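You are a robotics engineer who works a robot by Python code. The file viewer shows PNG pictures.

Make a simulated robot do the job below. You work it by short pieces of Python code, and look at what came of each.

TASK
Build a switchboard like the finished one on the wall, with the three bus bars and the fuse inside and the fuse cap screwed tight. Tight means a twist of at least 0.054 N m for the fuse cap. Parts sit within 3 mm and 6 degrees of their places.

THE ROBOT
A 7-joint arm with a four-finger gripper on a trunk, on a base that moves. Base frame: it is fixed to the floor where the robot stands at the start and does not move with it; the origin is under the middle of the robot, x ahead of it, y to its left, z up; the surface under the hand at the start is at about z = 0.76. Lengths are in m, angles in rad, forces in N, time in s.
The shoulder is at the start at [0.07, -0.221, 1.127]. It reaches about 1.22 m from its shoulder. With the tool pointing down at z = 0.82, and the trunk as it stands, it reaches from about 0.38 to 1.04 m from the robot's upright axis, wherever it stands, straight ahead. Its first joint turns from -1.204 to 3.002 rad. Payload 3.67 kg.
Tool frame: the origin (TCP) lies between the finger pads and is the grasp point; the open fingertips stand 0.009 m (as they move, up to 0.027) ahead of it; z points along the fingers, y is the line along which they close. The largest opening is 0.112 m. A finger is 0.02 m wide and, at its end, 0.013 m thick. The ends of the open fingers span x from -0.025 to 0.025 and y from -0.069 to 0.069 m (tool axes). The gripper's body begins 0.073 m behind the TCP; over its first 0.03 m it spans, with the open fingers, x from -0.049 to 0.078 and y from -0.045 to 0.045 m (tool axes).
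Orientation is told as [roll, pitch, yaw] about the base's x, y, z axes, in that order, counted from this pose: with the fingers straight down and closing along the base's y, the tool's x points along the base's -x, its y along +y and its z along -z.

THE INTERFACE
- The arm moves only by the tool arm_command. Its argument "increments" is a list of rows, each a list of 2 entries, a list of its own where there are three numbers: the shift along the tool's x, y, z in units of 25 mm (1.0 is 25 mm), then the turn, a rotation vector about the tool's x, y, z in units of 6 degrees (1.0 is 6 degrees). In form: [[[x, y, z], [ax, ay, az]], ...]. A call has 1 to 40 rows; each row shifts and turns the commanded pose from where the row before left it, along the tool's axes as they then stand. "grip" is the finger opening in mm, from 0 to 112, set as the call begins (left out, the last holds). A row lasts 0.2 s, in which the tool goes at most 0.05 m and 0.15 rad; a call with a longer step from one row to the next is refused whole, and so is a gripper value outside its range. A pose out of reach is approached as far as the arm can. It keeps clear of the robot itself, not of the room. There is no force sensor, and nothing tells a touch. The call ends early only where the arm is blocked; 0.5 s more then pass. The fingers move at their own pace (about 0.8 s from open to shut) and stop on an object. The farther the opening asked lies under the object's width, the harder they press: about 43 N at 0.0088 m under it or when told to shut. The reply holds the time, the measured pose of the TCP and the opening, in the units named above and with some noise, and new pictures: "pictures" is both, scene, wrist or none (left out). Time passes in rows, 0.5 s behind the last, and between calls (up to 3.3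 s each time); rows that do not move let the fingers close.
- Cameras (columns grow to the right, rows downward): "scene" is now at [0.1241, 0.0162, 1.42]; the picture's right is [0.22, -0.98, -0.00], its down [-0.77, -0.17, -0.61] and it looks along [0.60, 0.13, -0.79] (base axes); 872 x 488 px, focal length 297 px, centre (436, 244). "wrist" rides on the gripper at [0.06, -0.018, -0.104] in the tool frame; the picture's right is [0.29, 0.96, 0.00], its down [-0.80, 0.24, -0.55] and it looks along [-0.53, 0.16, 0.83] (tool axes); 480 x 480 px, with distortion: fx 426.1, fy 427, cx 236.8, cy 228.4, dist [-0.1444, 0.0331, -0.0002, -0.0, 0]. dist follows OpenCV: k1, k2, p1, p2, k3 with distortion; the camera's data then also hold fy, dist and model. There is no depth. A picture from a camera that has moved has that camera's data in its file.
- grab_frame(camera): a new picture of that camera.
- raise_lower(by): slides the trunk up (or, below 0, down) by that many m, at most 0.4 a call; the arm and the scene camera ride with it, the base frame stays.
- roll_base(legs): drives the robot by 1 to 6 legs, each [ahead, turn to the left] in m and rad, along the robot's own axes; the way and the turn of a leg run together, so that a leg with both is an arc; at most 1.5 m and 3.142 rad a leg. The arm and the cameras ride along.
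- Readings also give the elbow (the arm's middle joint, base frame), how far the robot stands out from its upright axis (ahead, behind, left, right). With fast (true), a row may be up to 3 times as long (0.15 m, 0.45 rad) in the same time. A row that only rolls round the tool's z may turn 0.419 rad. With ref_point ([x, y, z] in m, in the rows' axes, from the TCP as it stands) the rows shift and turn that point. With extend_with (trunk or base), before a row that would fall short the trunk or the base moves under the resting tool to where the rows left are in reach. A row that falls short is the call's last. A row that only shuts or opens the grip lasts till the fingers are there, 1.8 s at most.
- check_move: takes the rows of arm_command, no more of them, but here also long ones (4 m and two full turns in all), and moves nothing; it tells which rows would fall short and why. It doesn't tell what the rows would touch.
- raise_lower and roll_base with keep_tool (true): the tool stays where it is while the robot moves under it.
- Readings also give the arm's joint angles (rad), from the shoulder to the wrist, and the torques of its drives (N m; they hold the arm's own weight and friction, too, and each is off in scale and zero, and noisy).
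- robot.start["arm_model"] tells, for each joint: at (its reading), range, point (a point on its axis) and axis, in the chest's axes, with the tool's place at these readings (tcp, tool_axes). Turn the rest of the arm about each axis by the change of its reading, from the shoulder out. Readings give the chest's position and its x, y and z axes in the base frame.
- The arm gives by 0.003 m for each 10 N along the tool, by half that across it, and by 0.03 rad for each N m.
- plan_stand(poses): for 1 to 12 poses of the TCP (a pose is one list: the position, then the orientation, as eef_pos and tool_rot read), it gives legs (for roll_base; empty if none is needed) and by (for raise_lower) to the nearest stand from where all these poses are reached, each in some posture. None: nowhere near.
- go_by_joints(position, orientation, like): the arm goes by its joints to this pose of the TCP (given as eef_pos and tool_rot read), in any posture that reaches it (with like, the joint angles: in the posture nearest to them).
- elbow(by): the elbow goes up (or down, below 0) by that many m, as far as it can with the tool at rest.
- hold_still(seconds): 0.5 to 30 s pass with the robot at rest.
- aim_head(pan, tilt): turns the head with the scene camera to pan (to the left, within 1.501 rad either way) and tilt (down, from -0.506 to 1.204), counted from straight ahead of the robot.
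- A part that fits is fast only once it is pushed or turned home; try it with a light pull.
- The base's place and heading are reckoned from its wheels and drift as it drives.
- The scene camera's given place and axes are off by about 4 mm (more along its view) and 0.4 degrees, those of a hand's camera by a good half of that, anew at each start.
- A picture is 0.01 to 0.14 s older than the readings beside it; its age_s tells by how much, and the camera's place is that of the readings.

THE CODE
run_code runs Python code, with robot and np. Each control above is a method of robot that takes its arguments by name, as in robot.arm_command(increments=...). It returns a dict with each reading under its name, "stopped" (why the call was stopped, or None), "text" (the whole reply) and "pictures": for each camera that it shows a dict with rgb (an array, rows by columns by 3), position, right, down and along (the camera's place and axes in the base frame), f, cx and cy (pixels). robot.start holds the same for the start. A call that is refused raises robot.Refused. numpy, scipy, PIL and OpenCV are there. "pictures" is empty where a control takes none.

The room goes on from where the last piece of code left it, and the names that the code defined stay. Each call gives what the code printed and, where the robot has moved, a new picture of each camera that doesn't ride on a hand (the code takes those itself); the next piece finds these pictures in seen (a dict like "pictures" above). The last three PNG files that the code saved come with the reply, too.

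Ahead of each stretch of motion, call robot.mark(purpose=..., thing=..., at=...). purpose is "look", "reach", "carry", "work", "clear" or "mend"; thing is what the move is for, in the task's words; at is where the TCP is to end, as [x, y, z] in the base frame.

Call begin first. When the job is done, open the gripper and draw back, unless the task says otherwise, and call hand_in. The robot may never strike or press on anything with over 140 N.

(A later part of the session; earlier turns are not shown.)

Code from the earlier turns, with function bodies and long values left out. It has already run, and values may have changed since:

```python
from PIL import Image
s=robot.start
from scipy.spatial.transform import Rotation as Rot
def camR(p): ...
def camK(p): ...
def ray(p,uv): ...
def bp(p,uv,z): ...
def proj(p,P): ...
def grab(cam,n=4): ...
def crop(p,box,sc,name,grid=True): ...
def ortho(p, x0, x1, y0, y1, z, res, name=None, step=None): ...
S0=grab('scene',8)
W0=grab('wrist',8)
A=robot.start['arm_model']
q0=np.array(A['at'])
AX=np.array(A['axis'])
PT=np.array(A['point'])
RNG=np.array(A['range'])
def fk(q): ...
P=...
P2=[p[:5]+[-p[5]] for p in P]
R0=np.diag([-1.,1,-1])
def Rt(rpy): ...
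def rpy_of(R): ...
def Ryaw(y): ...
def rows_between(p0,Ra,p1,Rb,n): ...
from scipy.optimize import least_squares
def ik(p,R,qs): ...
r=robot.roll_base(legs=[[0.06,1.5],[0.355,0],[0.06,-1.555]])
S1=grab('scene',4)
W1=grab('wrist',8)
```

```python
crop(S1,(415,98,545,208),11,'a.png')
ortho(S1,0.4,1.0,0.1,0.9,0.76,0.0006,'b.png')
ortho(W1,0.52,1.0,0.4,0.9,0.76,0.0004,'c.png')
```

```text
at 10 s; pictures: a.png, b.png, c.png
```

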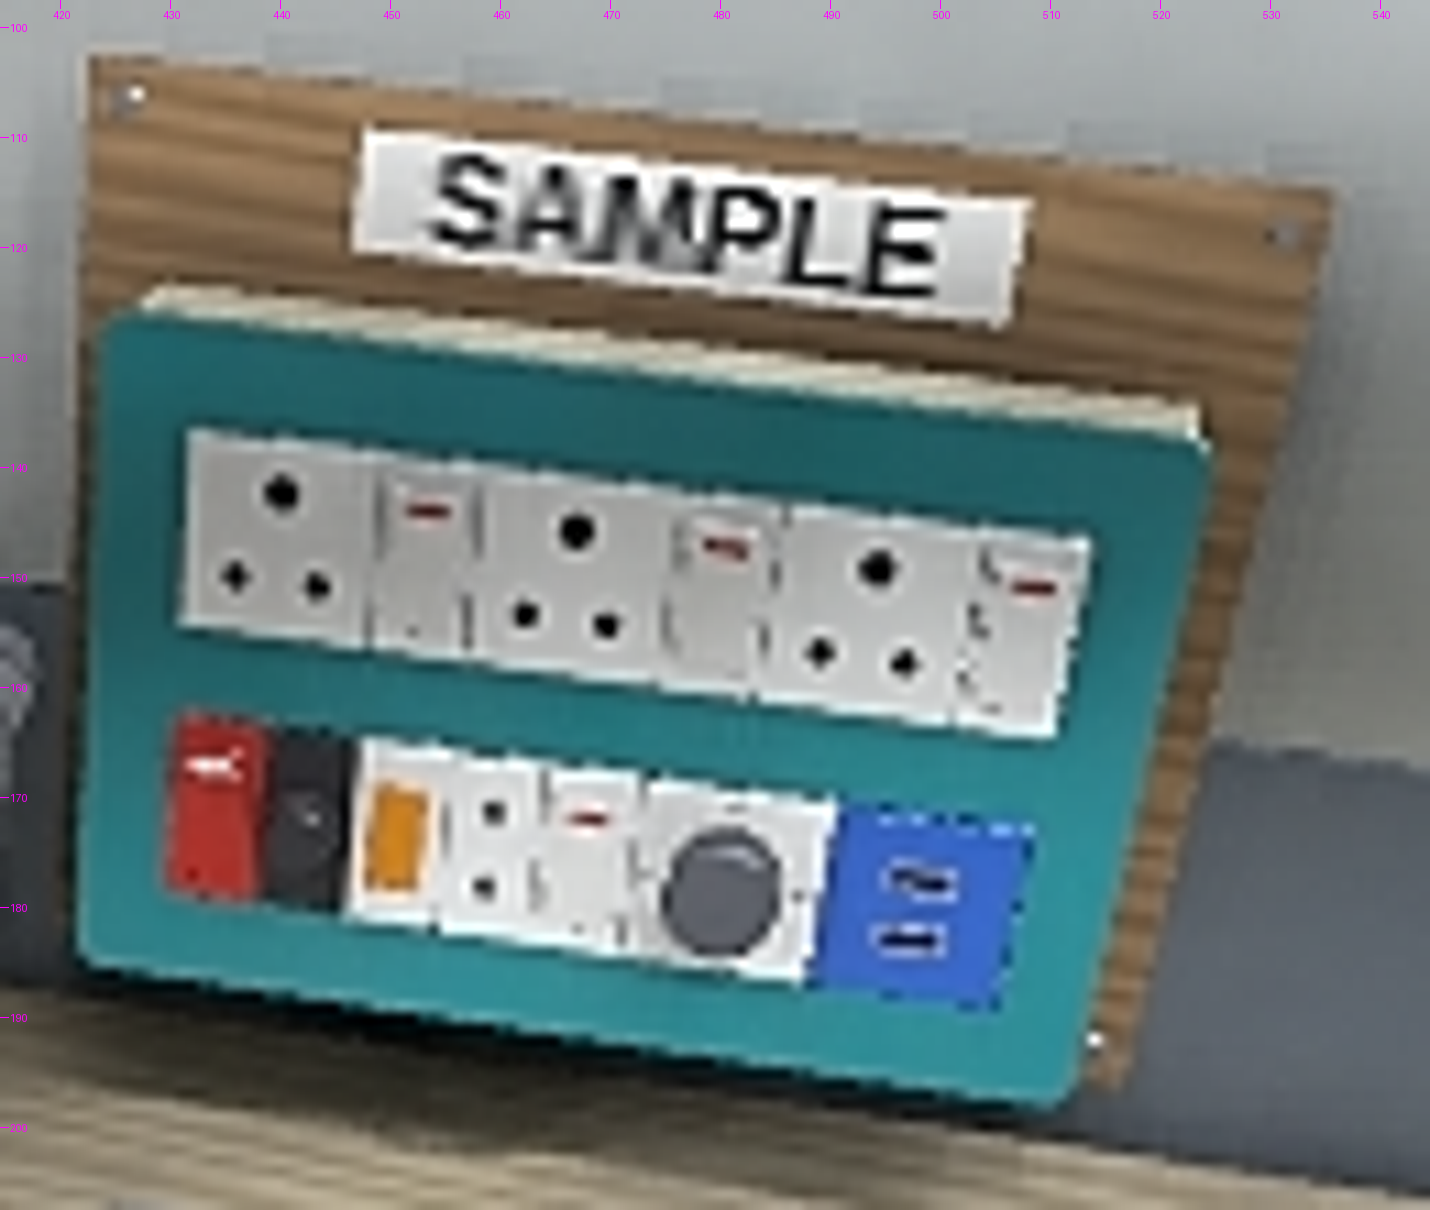

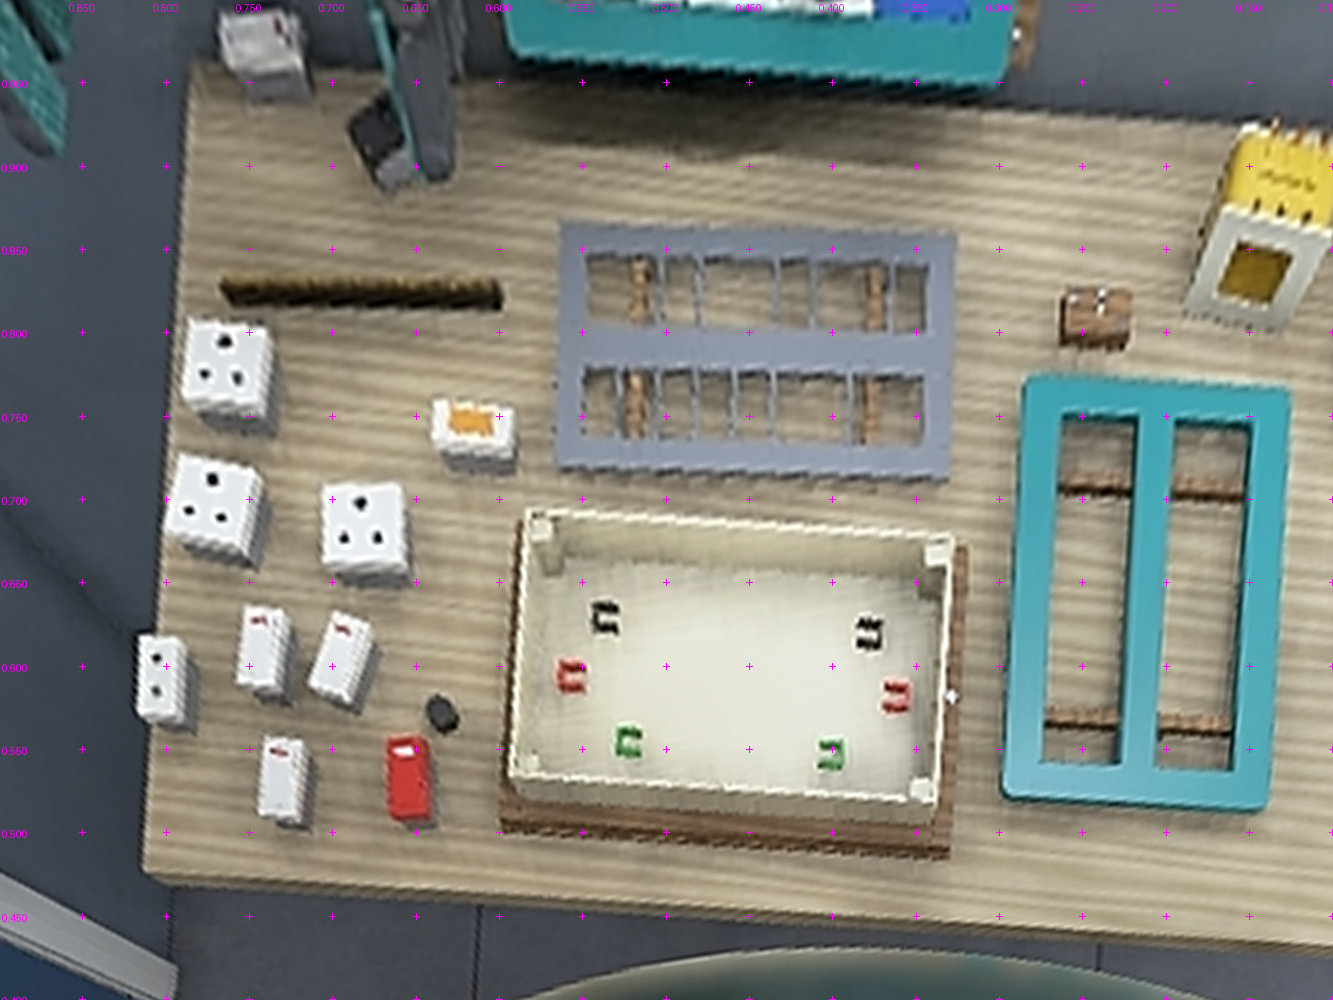

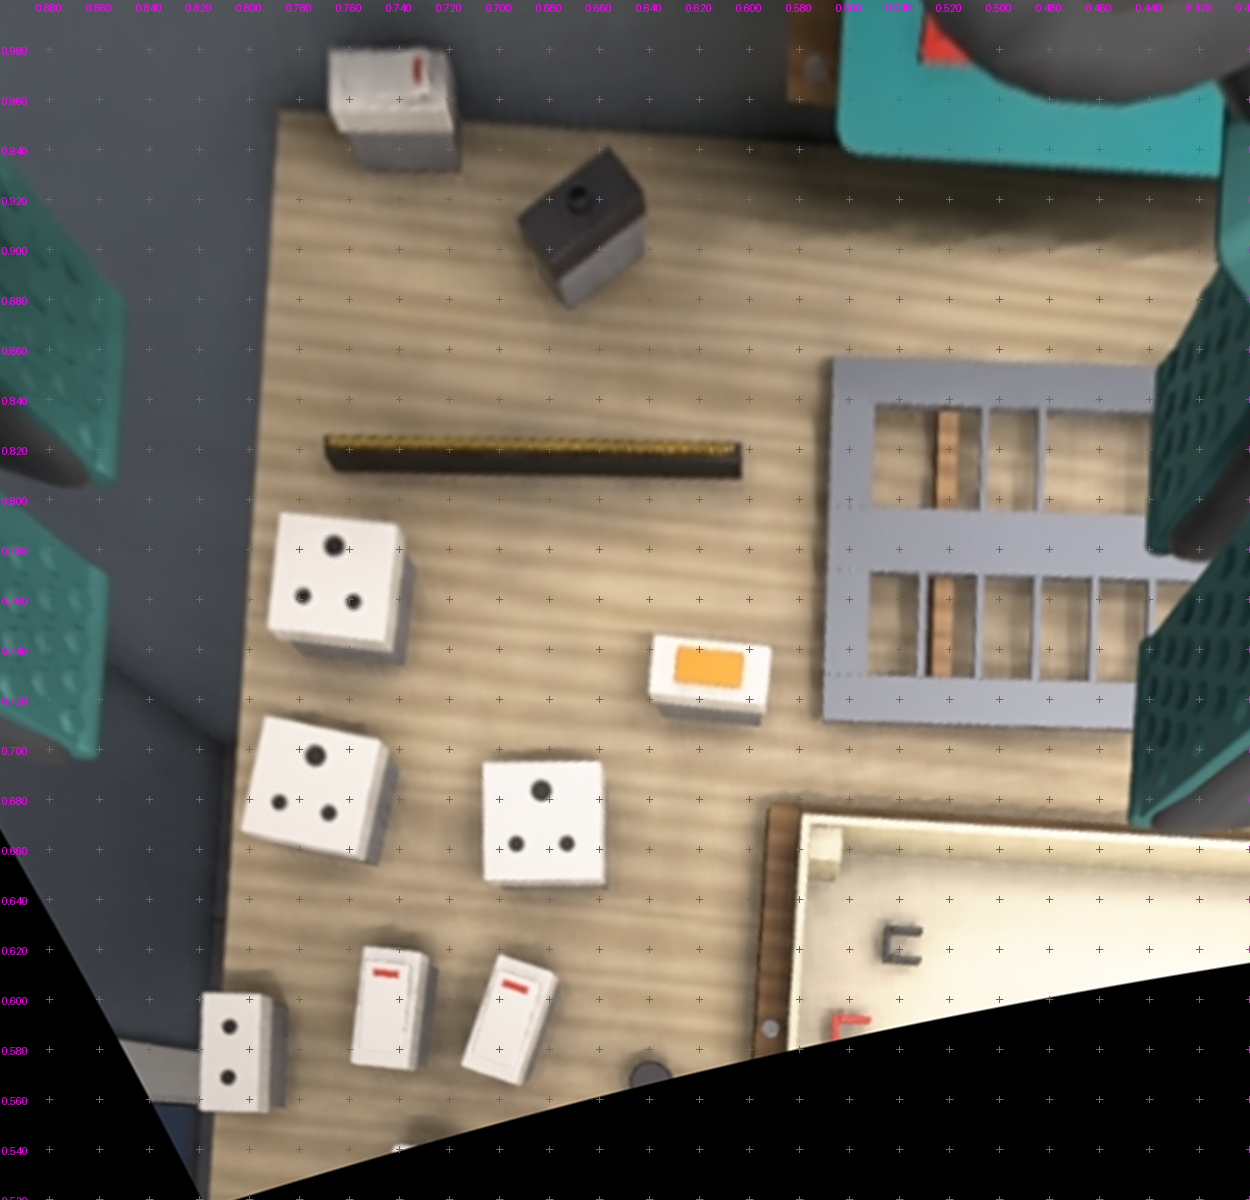

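```python
def tri(obs):
    M=np.zeros((3,3));b=np.zeros(3)
    for p,uv in obs:
        v=ray(p,uv)[0]; Q=np.eye(3)-np.outer(v,v); M+=Q; b+=Q@np.array(p['position'])
    X=np.linalg.solve(M,b)
    return X,[ (proj(p,X)-np.array(uv)).round(1) for p,uv in obs]
print('wall corner',tri([(S0,[171,93]),(S1,[233,126])]))
print('bench FL',tri([(S0,[188,242]),(S1,[294,312])]))
print('board TR',tri([(S0,[400,82]),(S1,[535.5,114.3])]))
print('board TL',tri([(S0,[309,70]),(S1,[422.5,102.6])]))
print('poster TL',tri([(S0,[471.5,109]),(S1,[631,146])]))
print('cover TL sample',tri([(S0,[307,90]),(S1,[423.5,126])]))
# wrist mount in tool frame
for W,rr in((W0,s),(W1,r)):
    R=Rt(rr['tool_rot']); print(R.T@(W['position']-np.array(rr['eef_pos'])), '\n',(R.T@camR(W)).T)
Ch=np.array(r['chest axes']).T
print(Ch.T@(W1['position']-np.array(r['chest position'])),W0['position']-np.array(s['chest position']))
Rm=Rt([0,0,0]).T@camR(W0)
Wt=dict(W0); Wt.update(position=np.array([0.06,-0.018,-0.104]),right=Rm[:,0],down=Rm[:,1],along=Rm[:,2])
pts=[[x,y,0.009] for y in(-0.056,0.056) for x in(0.025,0.005,-0.005,-0.025)]
print(proj(Wt,pts))
crop(W1,(340,150,480,420),5,'a.png');crop(W1,(0,40,140,300),5,'b.png')
crop(S1,(310,70,430,210),9,'c.png')
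```

```text
wall corner (array([0.9941, 1.2065, 0.8977]), [array([ 0. , -0.5]), array([-0.1,  0.6])])
bench FL (array([0.4753, 0.8099, 0.762 ]), [array([-0.3,  0.3]), array([ 0.2, -0.4])])
board TR (array([0.9358, 0.2983, 1.0462]), [array([ 0. , -0.2]), array([-0.1,  0.2])])
board TL (array([0.9466, 0.5757, 1.0482]), [array([ 0., -0.]), array([-0.,  0.])])
poster TL (array([0.8643, 0.088 , 1.0296]), [array([-0.1,  0.2]), array([ 0.1, -0.2])])
cover TL sample (array([0.8905, 0.564 , 1.0184]), [array([ 0. , -0.1]), array([-0. ,  0.1])])
[ 0.061  -0.0172 -0.1053] 
 [[ 0.2887  0.9574  0.002 ]
 [-0.7963  0.2413 -0.5547]
 [-0.5316  0.1585  0.832 ]]
[ 0.059  -0.0177 -0.1021] 
 [[ 0.289   0.9573  0.0005]
 [-0.7974  0.241  -0.5532]
 [-0.5297  0.1595  0.833 ]]
[0.4335 0.198  0.0541] [0.434  0.1975 0.0577]
[[ 59.8479  60.5641]
 [ 53.5242 129.7826]
 [ 51.1665 160.634 ]
 [ 47.6742 215.5182]
 [437.795  171.605 ]
 [406.5085 224.6465]
 [392.0901 248.5326]
 [365.6427 291.4811]]
at 10 s; pictures: a.png, b.png, c.png
```

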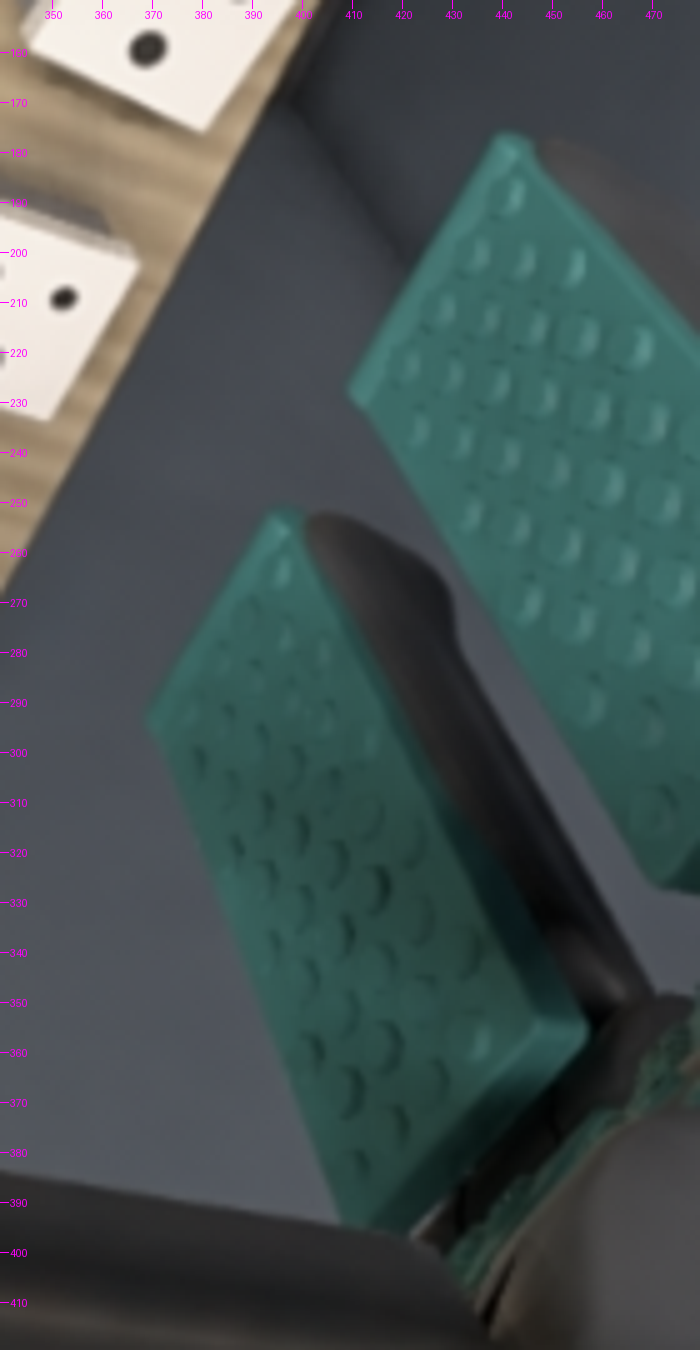

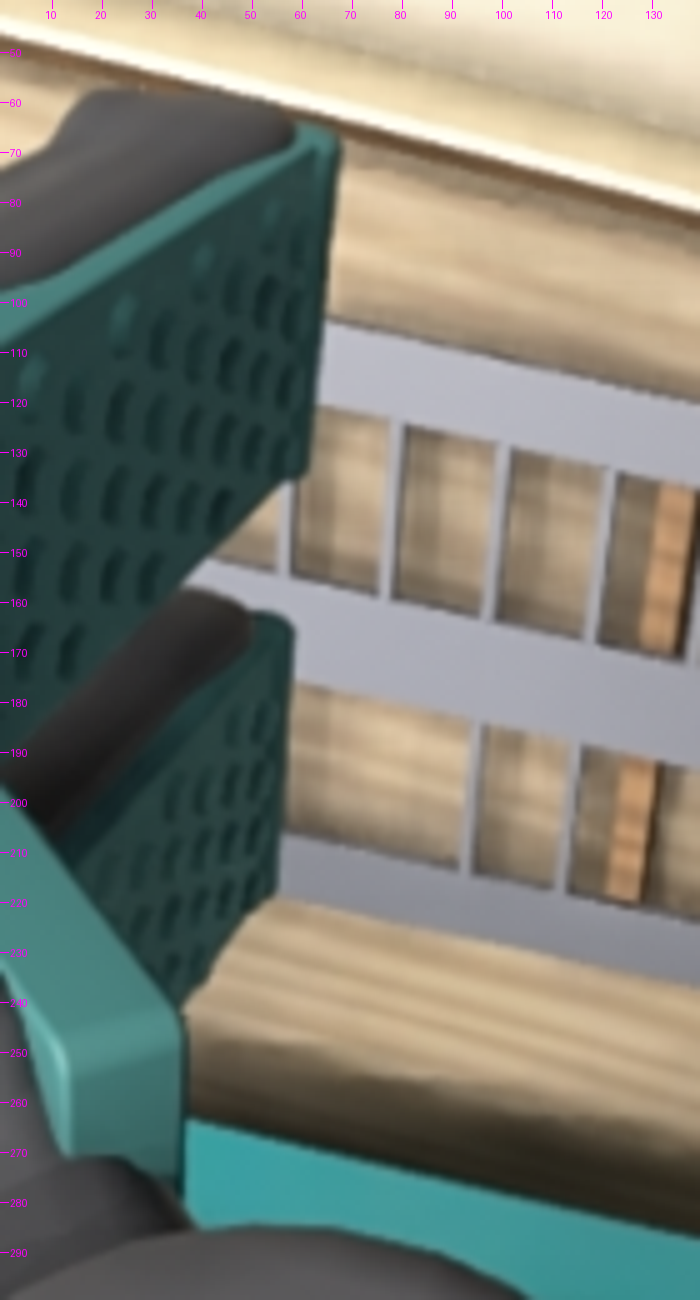

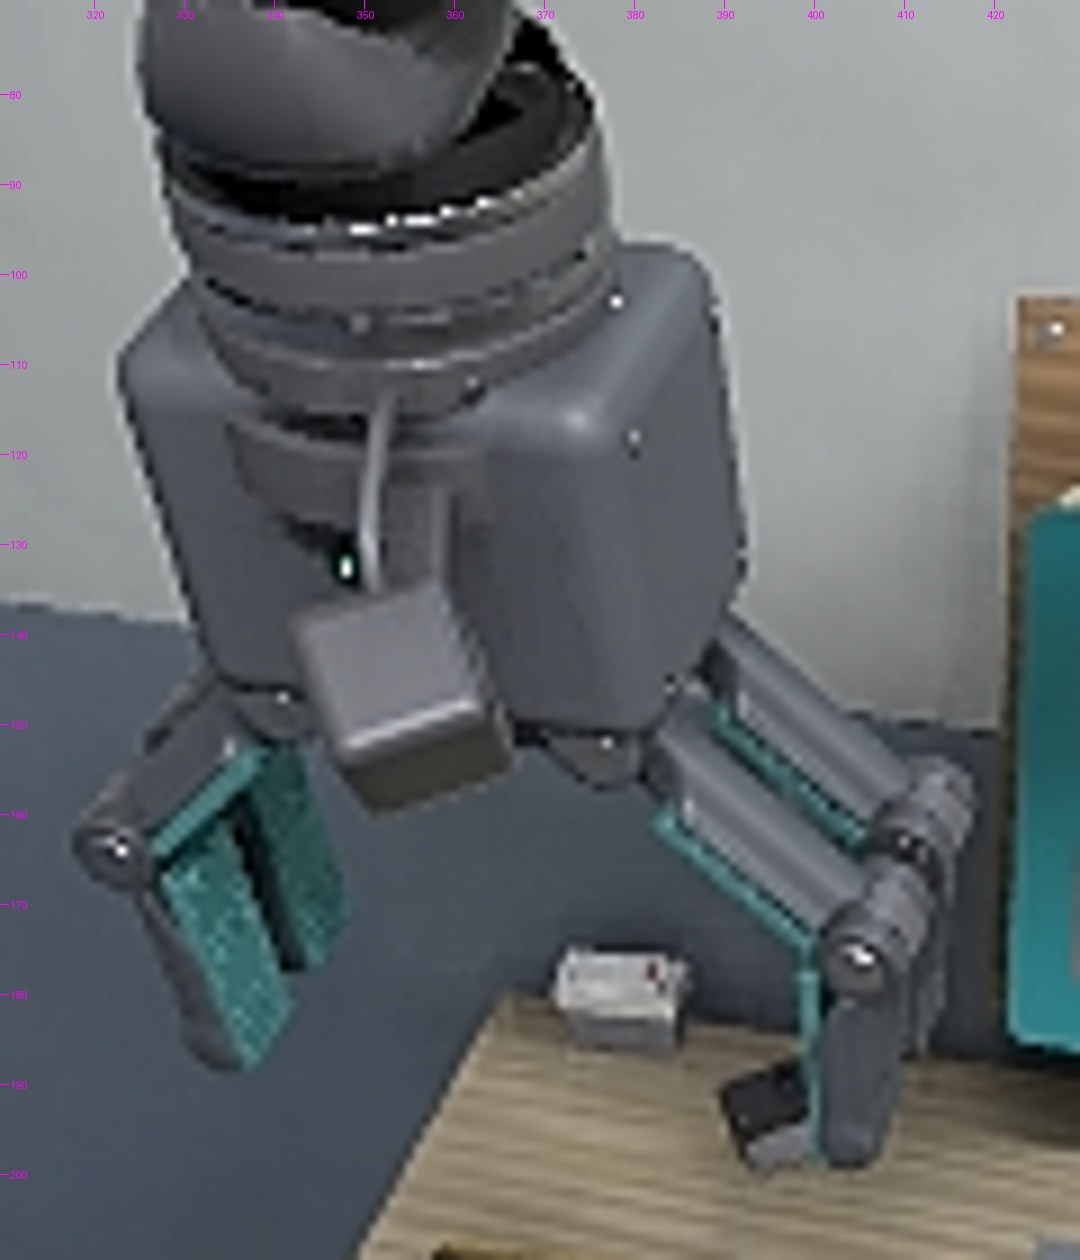

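```python
print(S0['position'],S1['position'],W1['position'])
for rr,W,S in((s,W0,S0),(r,W1,S1)):
    Ch=np.array(rr['chest axes']).T; cp=np.array(rr['chest position'])
    t,M,_,_=fk(np.array(rr['joint angles']))
    print('fk',t,'eef',Ch.T@(np.array(rr['eef_pos'])-cp),'scene',Ch.T@(S['position']-cp),'w-s',Ch.T@(W['position']-S['position']))
    print((Ch.T@camR(S)).T.ravel(),(Ch.T@camR(W)).T.ravel())
FP=np.array([[0.025,-0.056,0.009],[0.005,-0.056,0.009],[-0.005,-0.056,0.009],[-0.025,-0.056,0.009],[0.025,0.056,0.009],[0.005,0.056,0.009],[-0.005,0.056,0.009],[-0.025,0.056,0.009]])
FU=np.array([[68,65.5],[61,135],[59,163.5],[55,219],[439.5,175],[408.5,228],[394,251],[368,294]])
def mk(base,pos,R):
    d={k:base[k] for k in('f','fy','cx','cy','dist','rgb') if k in base}; d.update(position=np.array(pos),right=R[:,0],down=R[:,1],along=R[:,2]); return d
def f(x):
    c=mk(W0,np.array([0.06,-0.018,-0.104])+x[:3]*1e-3,Rot.from_rotvec(x[3:6]*1e-3).as_matrix()@Rm)
    return np.r_[(proj(c,FP)-FU).ravel()/1.0,x[:3]/2.5,x[3:6]/4]
o=least_squares(f,np.zeros(6)); print(o.x,o.fun.round(1))
```

```text
[0.1241 0.0162 1.42  ] [0.2251 0.4296 1.42  ] [0.5455 0.5902 1.1817]
fk [ 0.4928  0.2157 -0.0486] eef [ 0.495   0.2148 -0.0475] scene [0.1246 0.0158 0.2941] w-s [ 0.3093  0.1817 -0.2364]
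[ 0.2171 -0.9761 -0.0001 -0.772  -0.1717 -0.612   0.5974  0.1329 -0.7909] [-0.2878  0.9577 -0.0003  0.7964  0.2395  0.5553  0.5319  0.1596 -0.8316]
fk [ 0.4933  0.2161 -0.0473] eef [ 0.4923  0.2158 -0.048 ] scene [0.1241 0.017  0.2923] w-s [ 0.3093  0.1811 -0.2383]
[ 0.2171 -0.9762  0.     -0.772  -0.1717 -0.612   0.5974  0.1328 -0.7909] [-0.288   0.9576  0.0009  0.7982  0.2396  0.5528  0.5291  0.1599 -0.8333]
[ 1.1849 -1.8457 -1.1744  1.1207  1.1071 -0.3076] [ 0.   0.7  0.2 -0.9 -0.4  0.9 -0.4 -0.6  0.1  0.6  0.1 -0.4  0.3  0.1  0.1 -0.6  0.5 -0.7 -0.5  0.3  0.3 -0.1]
at 10 s; pictures: none, as the robot has not moved
```

```python
MN_p=np.array([0.06,-0.018,-0.104]); MN_R=Rm.copy()
MX=o.x.copy()
def toolpose(p):
    Rc=camR(p.get('raw',p)); R=Rc@MN_R.T
    return np.array(p.get('raw',p)['position'])-R@MN_p,R
def mount(x=None):
    x=MX if x is None else x
    return MN_p+x[:3]*1e-3,Rot.from_rotvec(x[3:6]*1e-3).as_matrix()@MN_R
def fix(p,x=None):
    raw=p.get('raw',p); t,R=toolpose(raw); mp,mR=mount(x)
    d=mk(raw,t+R@mp,R@mR); d['raw']=raw; d['t']=t; d['R']=R; return d
def toolcam(p,x=None):
    mp,mR=mount(x); return mk(p,mp,mR)
def wshot(n=6):
    p=grab('wrist',n); p.pop('all'); return fix(p)
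def meas():
    return toolpose(robot.grab_frame(camera='wrist')['pictures']['wrist'])
def near(rpy,ref): 
    rpy=np.array(rpy); rpy[2]+=2*np.pi*np.round((ref-rpy[2])/(2*np.pi)); return rpy
t,R=meas(); print(t,rpy_of(R))
CMD=np.r_[t+[0,0,0.0],0,0,-0.065]     # commanded pose, tracked: xyz, rpy
LOG=[]
def plan(wps,v=0.045,w=0.14,acc=0.016,blend=0.04,vend=None):
    P=[CMD.copy()]+[np.array(x,float) for x in wps]
    sc=np.array([1,1,1]+[v/w]*3)
    def dist(a,b): 
        d=(b-a)*sc; return max(np.linalg.norm(d[:3]),np.linalg.norm(d[3:]))
    pts=[P[0]]
    for i in range(1,len(P)-1):
        a,b,c=P[i-1],P[i],P[i+1]; bl=blend[i-1] if hasattr(blend,'__len__') else blend
        la,lc=dist(a,b),dist(b,c)
        s0=b+(a-b)*min(bl/max(la,1e-9),0.5 if i>1 else 0.9); s1=b+(c-b)*min(bl/max(lc,1e-9),0.5 if i<len(P)-2 else 0.9)
        pts+=list(np.linspace(pts[-1],s0,60)[1:])
        pts+=[(1-u)**2*s0+2*u*(1-u)*b+u*u*s1 for u in np.linspace(0,1,40)[1:]]
    pts+=list(np.linspace(pts[-1],P[-1],80)[1:]); pts=np.array(pts)
    ds=np.array([dist(a,b) for a,b in zip(pts[:-1],pts[1:])]); keep=np.r_[True,ds>1e-9]; pts=pts[keep]; ds=ds[ds>1e-9]
    if len(ds)==0: return np.array([P[0],P[-1]])
    vm=np.full(len(pts),v); T=np.diff(pts[:,:3],axis=0)/ds[:,None]
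    k=np.linalg.norm(np.diff(T,axis=0),axis=1)/(0.5*(ds[1:]+ds[:-1]))
    vm[1:-1]=np.minimum(v,np.maximum(0.008,np.sqrt(acc*1.3/np.maximum(k,1e-6)))); vm[0]=vm[-1]=0.0005
    if vend is not None:
        rem=np.r_[np.cumsum(ds[::-1])[::-1],0]; vm=np.where(rem<vend[0],np.minimum(vm,vend[1]),vm)
    for i in range(1,len(pts)): vm[i]=min(vm[i],np.sqrt(vm[i-1]**2+2*acc*ds[i-1]))
    for i in range(len(pts)-2,-1,-1): vm[i]=min(vm[i],np.sqrt(vm[i+1]**2+2*acc*0.7*ds[i]))
    tt=np.r_[0,np.cumsum(ds/(0.5*(vm[1:]+vm[:-1])))]; n=max(1,int(np.ceil(tt[-1])))
    ts=np.linspace(0,tt[-1],n+1)
    return np.array([np.interp(ts,tt,pts[:,j]) for j in range(6)]).T
def to_rows(Q):
    rows=[]
    for a,b in zip(Q[:-1],Q[1:]):
        Ra,Rb=Rt(a[3:]),Rt(b[3:])
        rows.append([[float(x) for x in Ra.T@(b[:3]-a[:3])/0.025],[float(x) for x in Rot.from_matrix(Ra.T@Rb).as_rotvec()/np.radians(6)]])
    return rows
def report(r,quiet=False):
    global LAST,POSE
    LAST=r; t,R=meas(); POSE=np.r_[t,near(rpy_of(R),CMD[5])]
    LOG.append((CMD.copy(),POSE.copy(),r['joint angles'],r['joint torques'],r['opening'],r['eef_pos']))
    if not quiet: print('t',r['clock'],'stop',r['stopped'],'pose',POSE,'err mm/mrad',((POSE-CMD)*1e3).round(1),'open',r['opening'],'\n   q',r['joint angles'],'tq',r['joint torques'],'elb',r['elbow'],'chest z',r['chest position'][2])
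def go(wps,grip=None,quiet=False,check=True,**kw):
    global CMD
    if np.ndim(wps[0])==0: wps=[wps]
    Q=plan(wps,**kw); rows=to_rows(Q)
    for i in range(0,len(rows),40):
        if check:
            c=robot.check_move(increments=rows[i:i+40])
            if not okcheck(c): print('CHECK',c['text']); raise RuntimeError('check')
        a=dict(increments=rows[i:i+40]); 
        if grip is not None: a['grip']=grip
        r=robot.arm_command(**a); CMD=Q[min(i+40,len(rows))].copy()
        if r['stopped']: report(r); print(r['text']); raise RuntimeError('stopped')
    report(r,quiet); return r
def grip(g,quiet=False):
    r=robot.arm_command(increments=[[[0,0,0],[0,0,0]]],grip=g); report(r,quiet); return r
def chk(wps,**kw):
    if np.ndim(wps[0])==0: wps=[wps]
    Q=plan(wps,**kw); c=robot.check_move(increments=to_rows(Q)[:40]); print(len(Q)-1,c); return Q
W0f,W1f=fix(W0),fix(W1)
print(bp(W1f,[[197,222],[328,250]],0.771))
Q=chk([[0.78,0.68,0.96,0,0,-1.3],[0.812,0.685,0.87,0,0,-1.59]]); print(Q)
```

```text
[0.6062 0.6043 1.0775] [ 0.      0.0032 -0.0647]
[[0.8112 0.6033 0.771 ]
 [0.8151 0.7642 0.771 ]]
15 {'stopped': None, 'text': 'every row is in reach', 'every row is in reach': '', 'pictures': {}}
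[[ 0.6062  0.6043  1.0775  0.      0.     -0.065 ]
 [ 0.6097  0.6058  1.0752  0.      0.     -0.0897]
 [ 0.6193  0.61    1.0687  0.      0.     -0.1581]
 [ 0.6353  0.617   1.0578  0.      0.     -0.2718]
 [ 0.654   0.6251  1.0452  0.      0.     -0.405 ]
 [ 0.6728  0.6333  1.0325  0.      0.     -0.5381]
 [ 0.6915  0.6415  1.0198  0.      0.     -0.6713]
 [ 0.7103  0.6496  1.0072  0.      0.     -0.8044]
 [ 0.729   0.6578  0.9945  0.      0.     -0.9375]
 [ 0.7477  0.6659  0.9818  0.      0.     -1.0707]
 [ 0.7664  0.674   0.9688  0.      0.     -1.2038]
 [ 0.7836  0.68    0.9454  0.      0.     -1.3365]
 [ 0.7963  0.6825  0.9142  0.      0.     -1.4475]
 [ 0.8049  0.6839  0.89    0.      0.     -1.5257]
 [ 0.8101  0.6847  0.8752  0.      0.     -1.5732]
 [ 0.812   0.685   0.87    0.      0.     -1.59  ]]
at 10 s; pictures: scene
```

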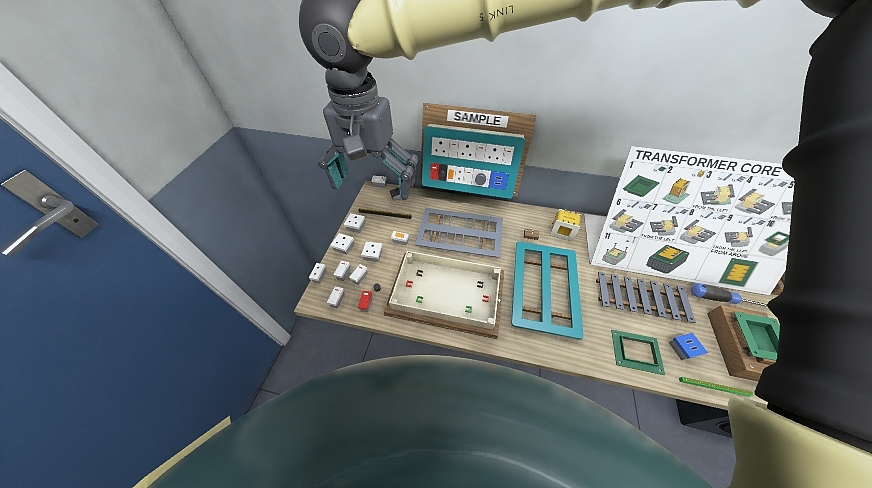

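```python
def okcheck(c): return c['text'].startswith('every row is in reach')
robot.mark(purpose='reach',thing='black bus bar',at=[0.813,0.684,0.79])
go([[0.78,0.68,0.96,0,0,-1.3],[0.812,0.684,0.865,0,0,-1.592]],grip=30)
W2=wshot(); crop(W2,(0,0,480,480),2.5,'a.png')
```

```text
t 13.4 stop None pose [ 0.8116  0.6849  0.8671 -0.0005 -0.0029 -1.5921] err mm/mrad [-0.4  0.9  2.1 -0.5 -2.9 -0.1] open 0.0297 
   q [1.943, -0.169, 1.021, 1.375, 2.108, 1.096, -0.309] tq [46.61, 10.81, 9.51, -8.59, -0.16, 0.02, 0.38] elb [0.6422, 0.2823, 1.2925] chest z 1.1271
at 13 s; pictures: scene, a.png
```

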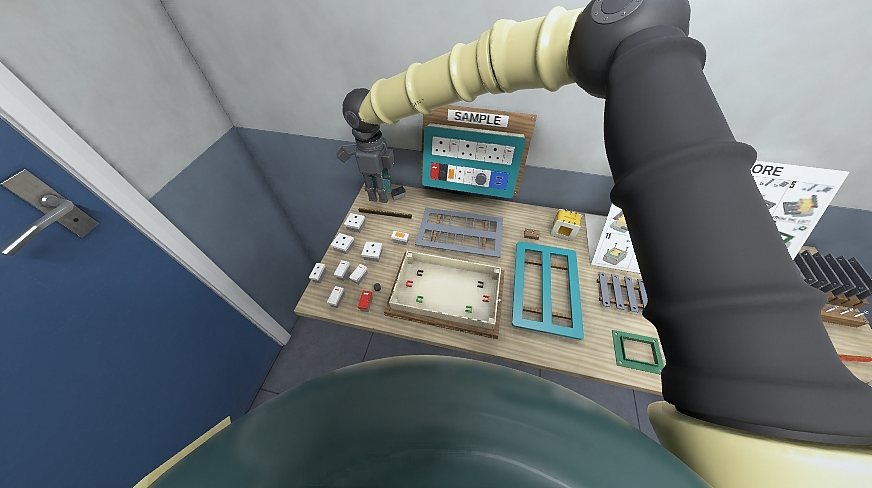

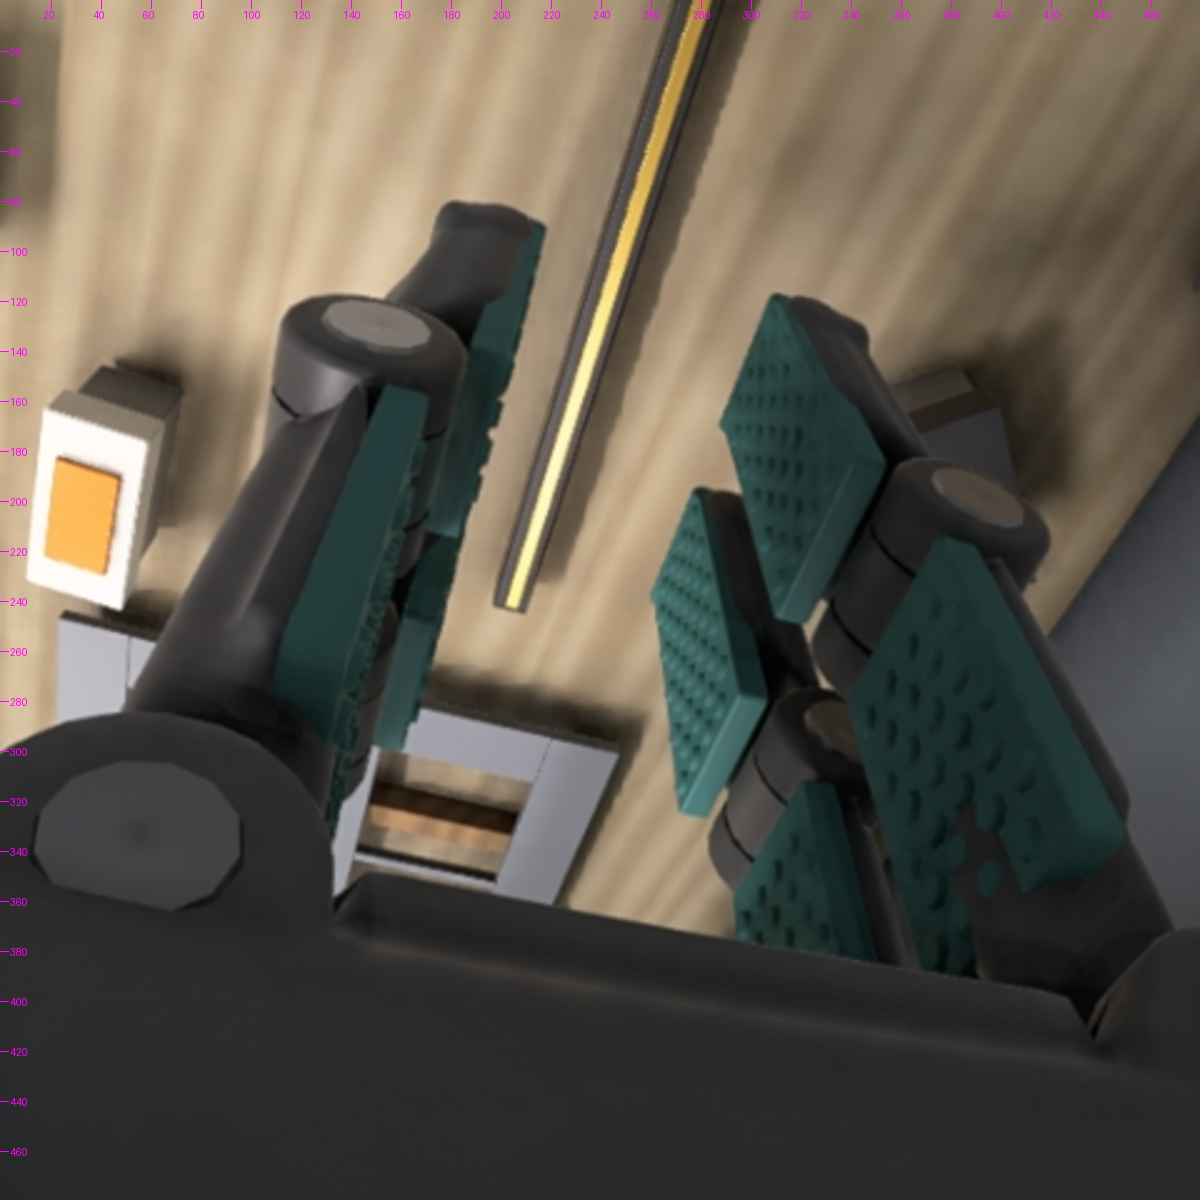

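```python
def plane_hit(p,uv,axis,val):
    v=ray(p,uv); o=np.array(p['position']); t=(val-o[axis])/v[:,axis]; return np.squeeze(o+v*t[:,None])
TC=toolcam(W2)
print('tips',plane_hit(TC,[[217.5,89.5],[309,116.5]],0,0.025),plane_hit(TC,[287.5,169],0,0.005),plane_hit(TC,[260,237],0,-0.025))
print('tips y',plane_hit(TC,[[309,116.5],[287.5,169],[279,194],[260,237]],1,0.0149))
crop(W2,(0,130,270,400),4.5,'a.png'); crop(W1f,(130,110,350,330),5.5,'b.png')
ortho(W2,0.76,0.87,0.58,0.75,0.772,0.00015,'c.png')
```

```text
tips [[ 0.025  -0.0153  0.0257]
 [ 0.025   0.015   0.0264]] [0.005  0.0152 0.0277] [-0.025   0.0152  0.0281]
tips y [[ 0.0251  0.0149  0.026 ]
 [ 0.0054  0.0149  0.0267]
 [-0.0037  0.0149  0.0248]
 [-0.0243  0.0149  0.027 ]]
at 13 s; pictures: a.png, b.png, c.png
```

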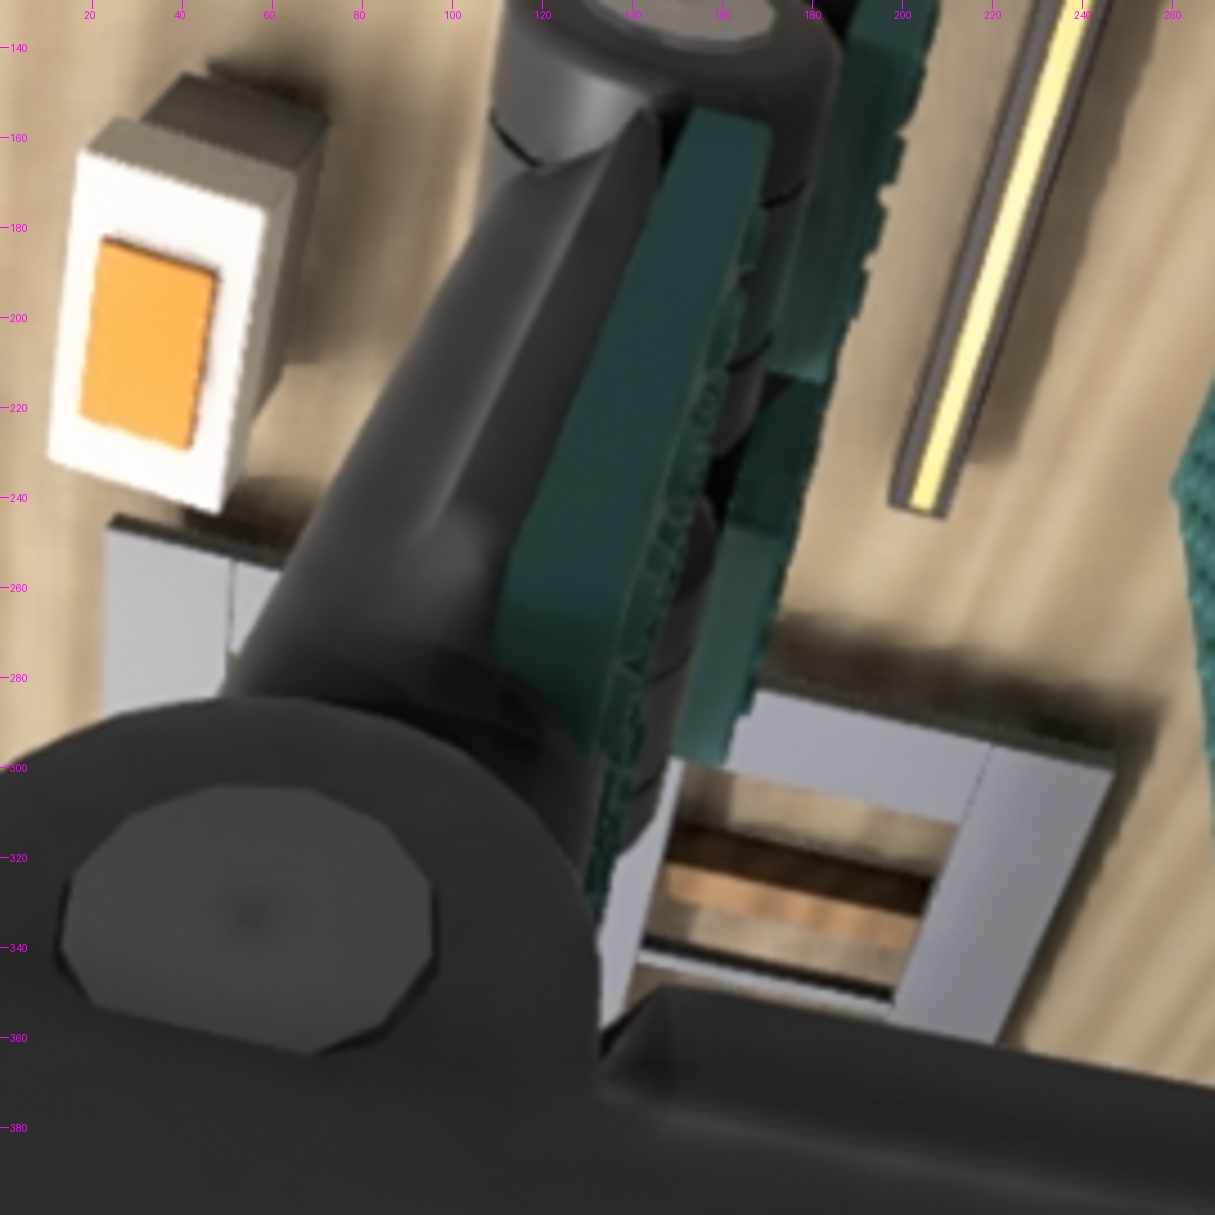

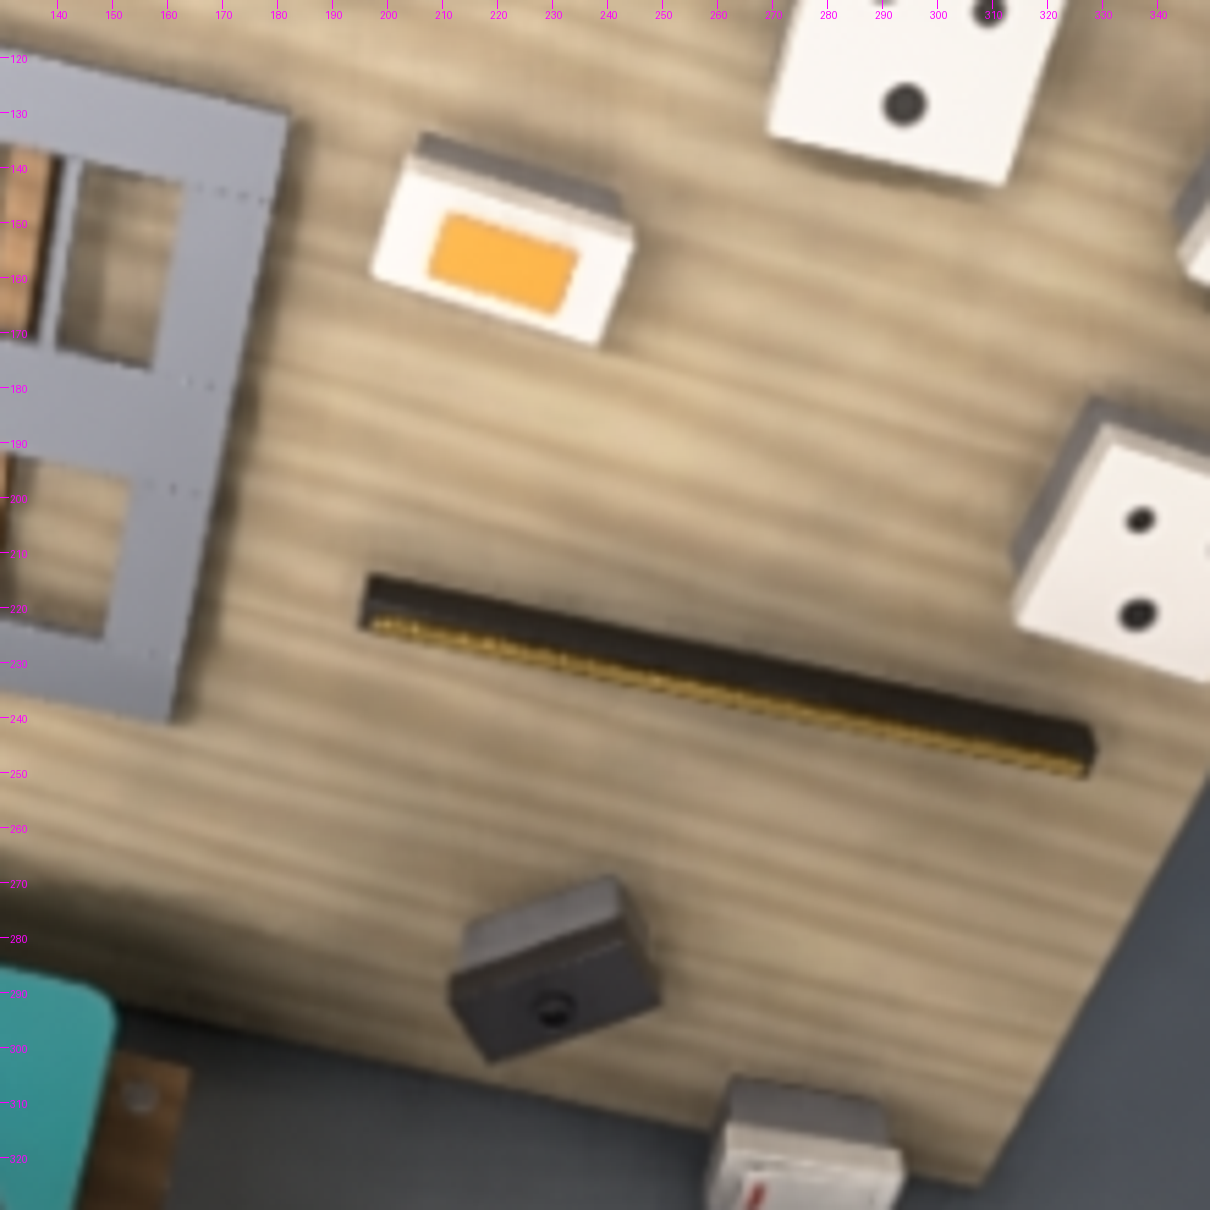

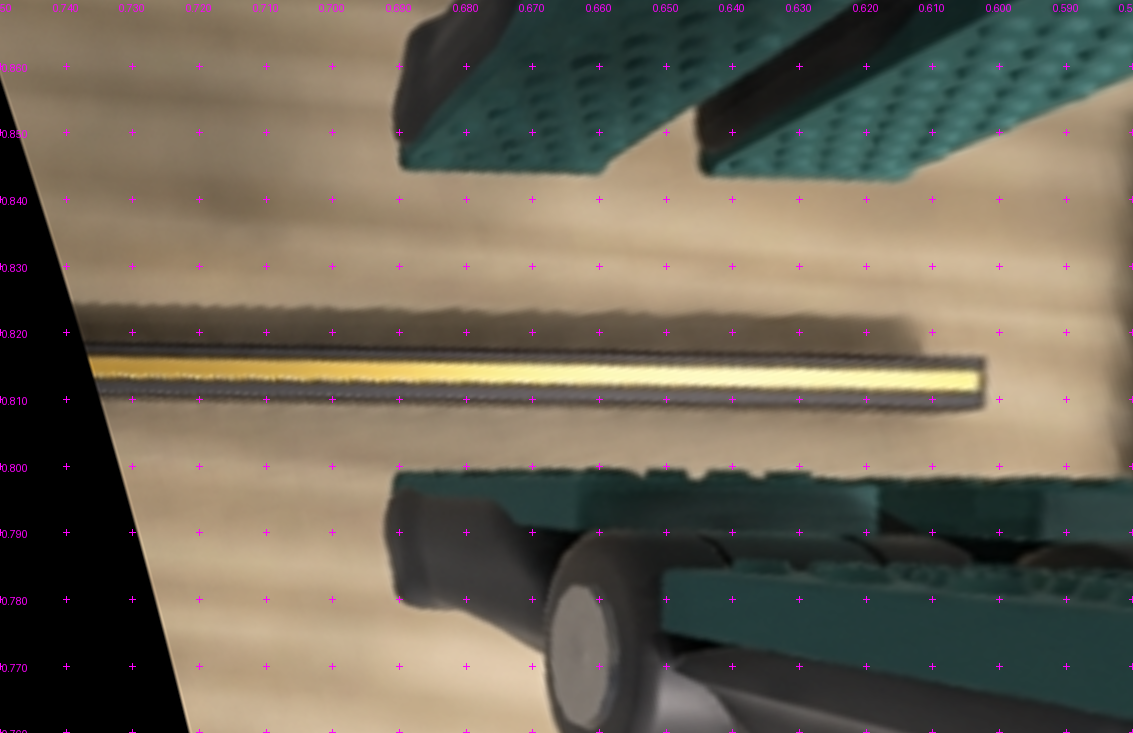

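```python
def T2(name,*obs):
    X,e=tri(obs); print(name,X,e); return X
a=T2('lamp face c1',(W1f,[244.8,153.3]),(W2,[17.2,163.3]))
b=T2('lamp face c2',(W1f,[238,172.3]),(W2,[58,176.3]))
c=T2('lamp face c3',(W1f,[196.5,159.7]),(W2,[48,243.8]))
d=T2('lamp face c4',(W1f,[203.7,140.5]),(W2,[10,231.5]))
print([np.linalg.norm(u-v) for u,v in((a,b),(b,c),(c,d),(d,a))])
T2('lamp foot',(W1f,[242.3,145]),(W2,[41.5,145.5]))
T2('lamp flange low',(W1f,[244.6,150.5]),(W2,[25.5,155.5]))
T2('grid far-left',(W1f,[161,241.5]),(W2,[247,301]))
T2('grid near-left',(W1f,[182.3,130.7]),(W2,[23.3,247]))
T2('bar end',(W1f,[194.7,224]),(W2,[209.5,244.7]))
T2('bar strip end',(W1f,[197,222.3]),(W2,[204.5,242.7]))
print(bp(W2,[[41.5,145.5],[72.5,156.5],[62,211]],0.76),bp(W2,[[25.5,155.5],[65,167.5]],0.78))
```

```text
lamp face c1 [0.7104 0.6349 0.7858] [array([-0.3,  0.1]), array([-0.3, -0.5])]
lamp face c2 [0.7319 0.6332 0.7867] [array([ 0., -0.]), array([0., 0.])]
lamp face c3 [0.7278 0.589  0.7864] [array([-0.1,  0.1]), array([-0.1, -0.2])]
lamp face c4 [0.706  0.592  0.7866] [array([-0.4,  0.3]), array([-0.5, -0.7])]
[np.float64(0.02160590859886841), np.float64(0.04440042349137896), np.float64(0.021962006495491907), np.float64(0.04317627546127126)]
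lamp foot [0.7126 0.6334 0.7594] [array([-0.,  0.]), array([-0. , -0.1])]
lamp flange low [0.711  0.6351 0.777 ] [array([-0.1,  0.1]), array([-0.1, -0.2])]
grid far-left [0.849  0.5659 0.7712] [array([-0.5,  0.7]), array([-1. , -1.3])]
grid near-left [0.7068 0.569  0.7707] [array([-0.3,  0.2]), array([-0.3, -0.5])]
bar end [0.8162 0.601  0.7694] [array([-0.3,  0.3]), array([-0.5, -0.8])]
bar strip end [0.8126 0.603  0.7709] [array([-0.5,  0.5]), array([-0.8, -1.2])]
[[0.7129 0.6337 0.76  ]
 [0.7306 0.6314 0.76  ]
 [0.7266 0.5938 0.76  ]] [[0.7123 0.6367 0.78  ]
 [0.7331 0.6351 0.78  ]]
at 13 s; pictures: none, as the robot has not moved
```

```python
OFF=POSE-CMD
def setoff():
    global OFF; OFF=POSE-CMD
def gom(wps,**kw):
    if np.ndim(wps[0])==0: wps=[wps]
    return go([np.array(w,float)-OFF for w in wps],**kw)
gom([0.8138,0.683,0.7895,0,0,-1.587],vend=(0.015,0.012))
grip(0)
W3=wshot(); crop(W3,(0,0,480,480),2.5,'a.png')
```

```text
t 14.9 stop None pose [ 0.8156  0.6829  0.7881 -0.0049  0.0067 -1.5892] err mm/mrad [ 1.4  0.8  0.7 -5.4  3.8 -2.3] open 0.0297 
   q [1.847, -0.194, 0.958, 1.349, 2.054, 1.018, -0.298] tq [47.59, 8.45, 9.39, -7.76, -0.14, -0.09, 0.44] elb [0.6524, 0.2907, 1.2458] chest z 1.1276
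t 15.5 stop None pose [ 0.8151  0.6837  0.7878 -0.0049  0.006  -1.5916] err mm/mrad [ 0.8  1.6  0.3 -5.4  3.  -4.6] open 0.008 
   q [1.848, -0.194, 0.96, 1.349, 2.054, 1.018, -0.3] tq [46.58, 8.8, 9.85, -7.42, -0.03, -0.04, 0.35] elb [0.6556, 0.2921, 1.2489] chest z 1.1276
at 16 s; pictures: scene, a.png
```

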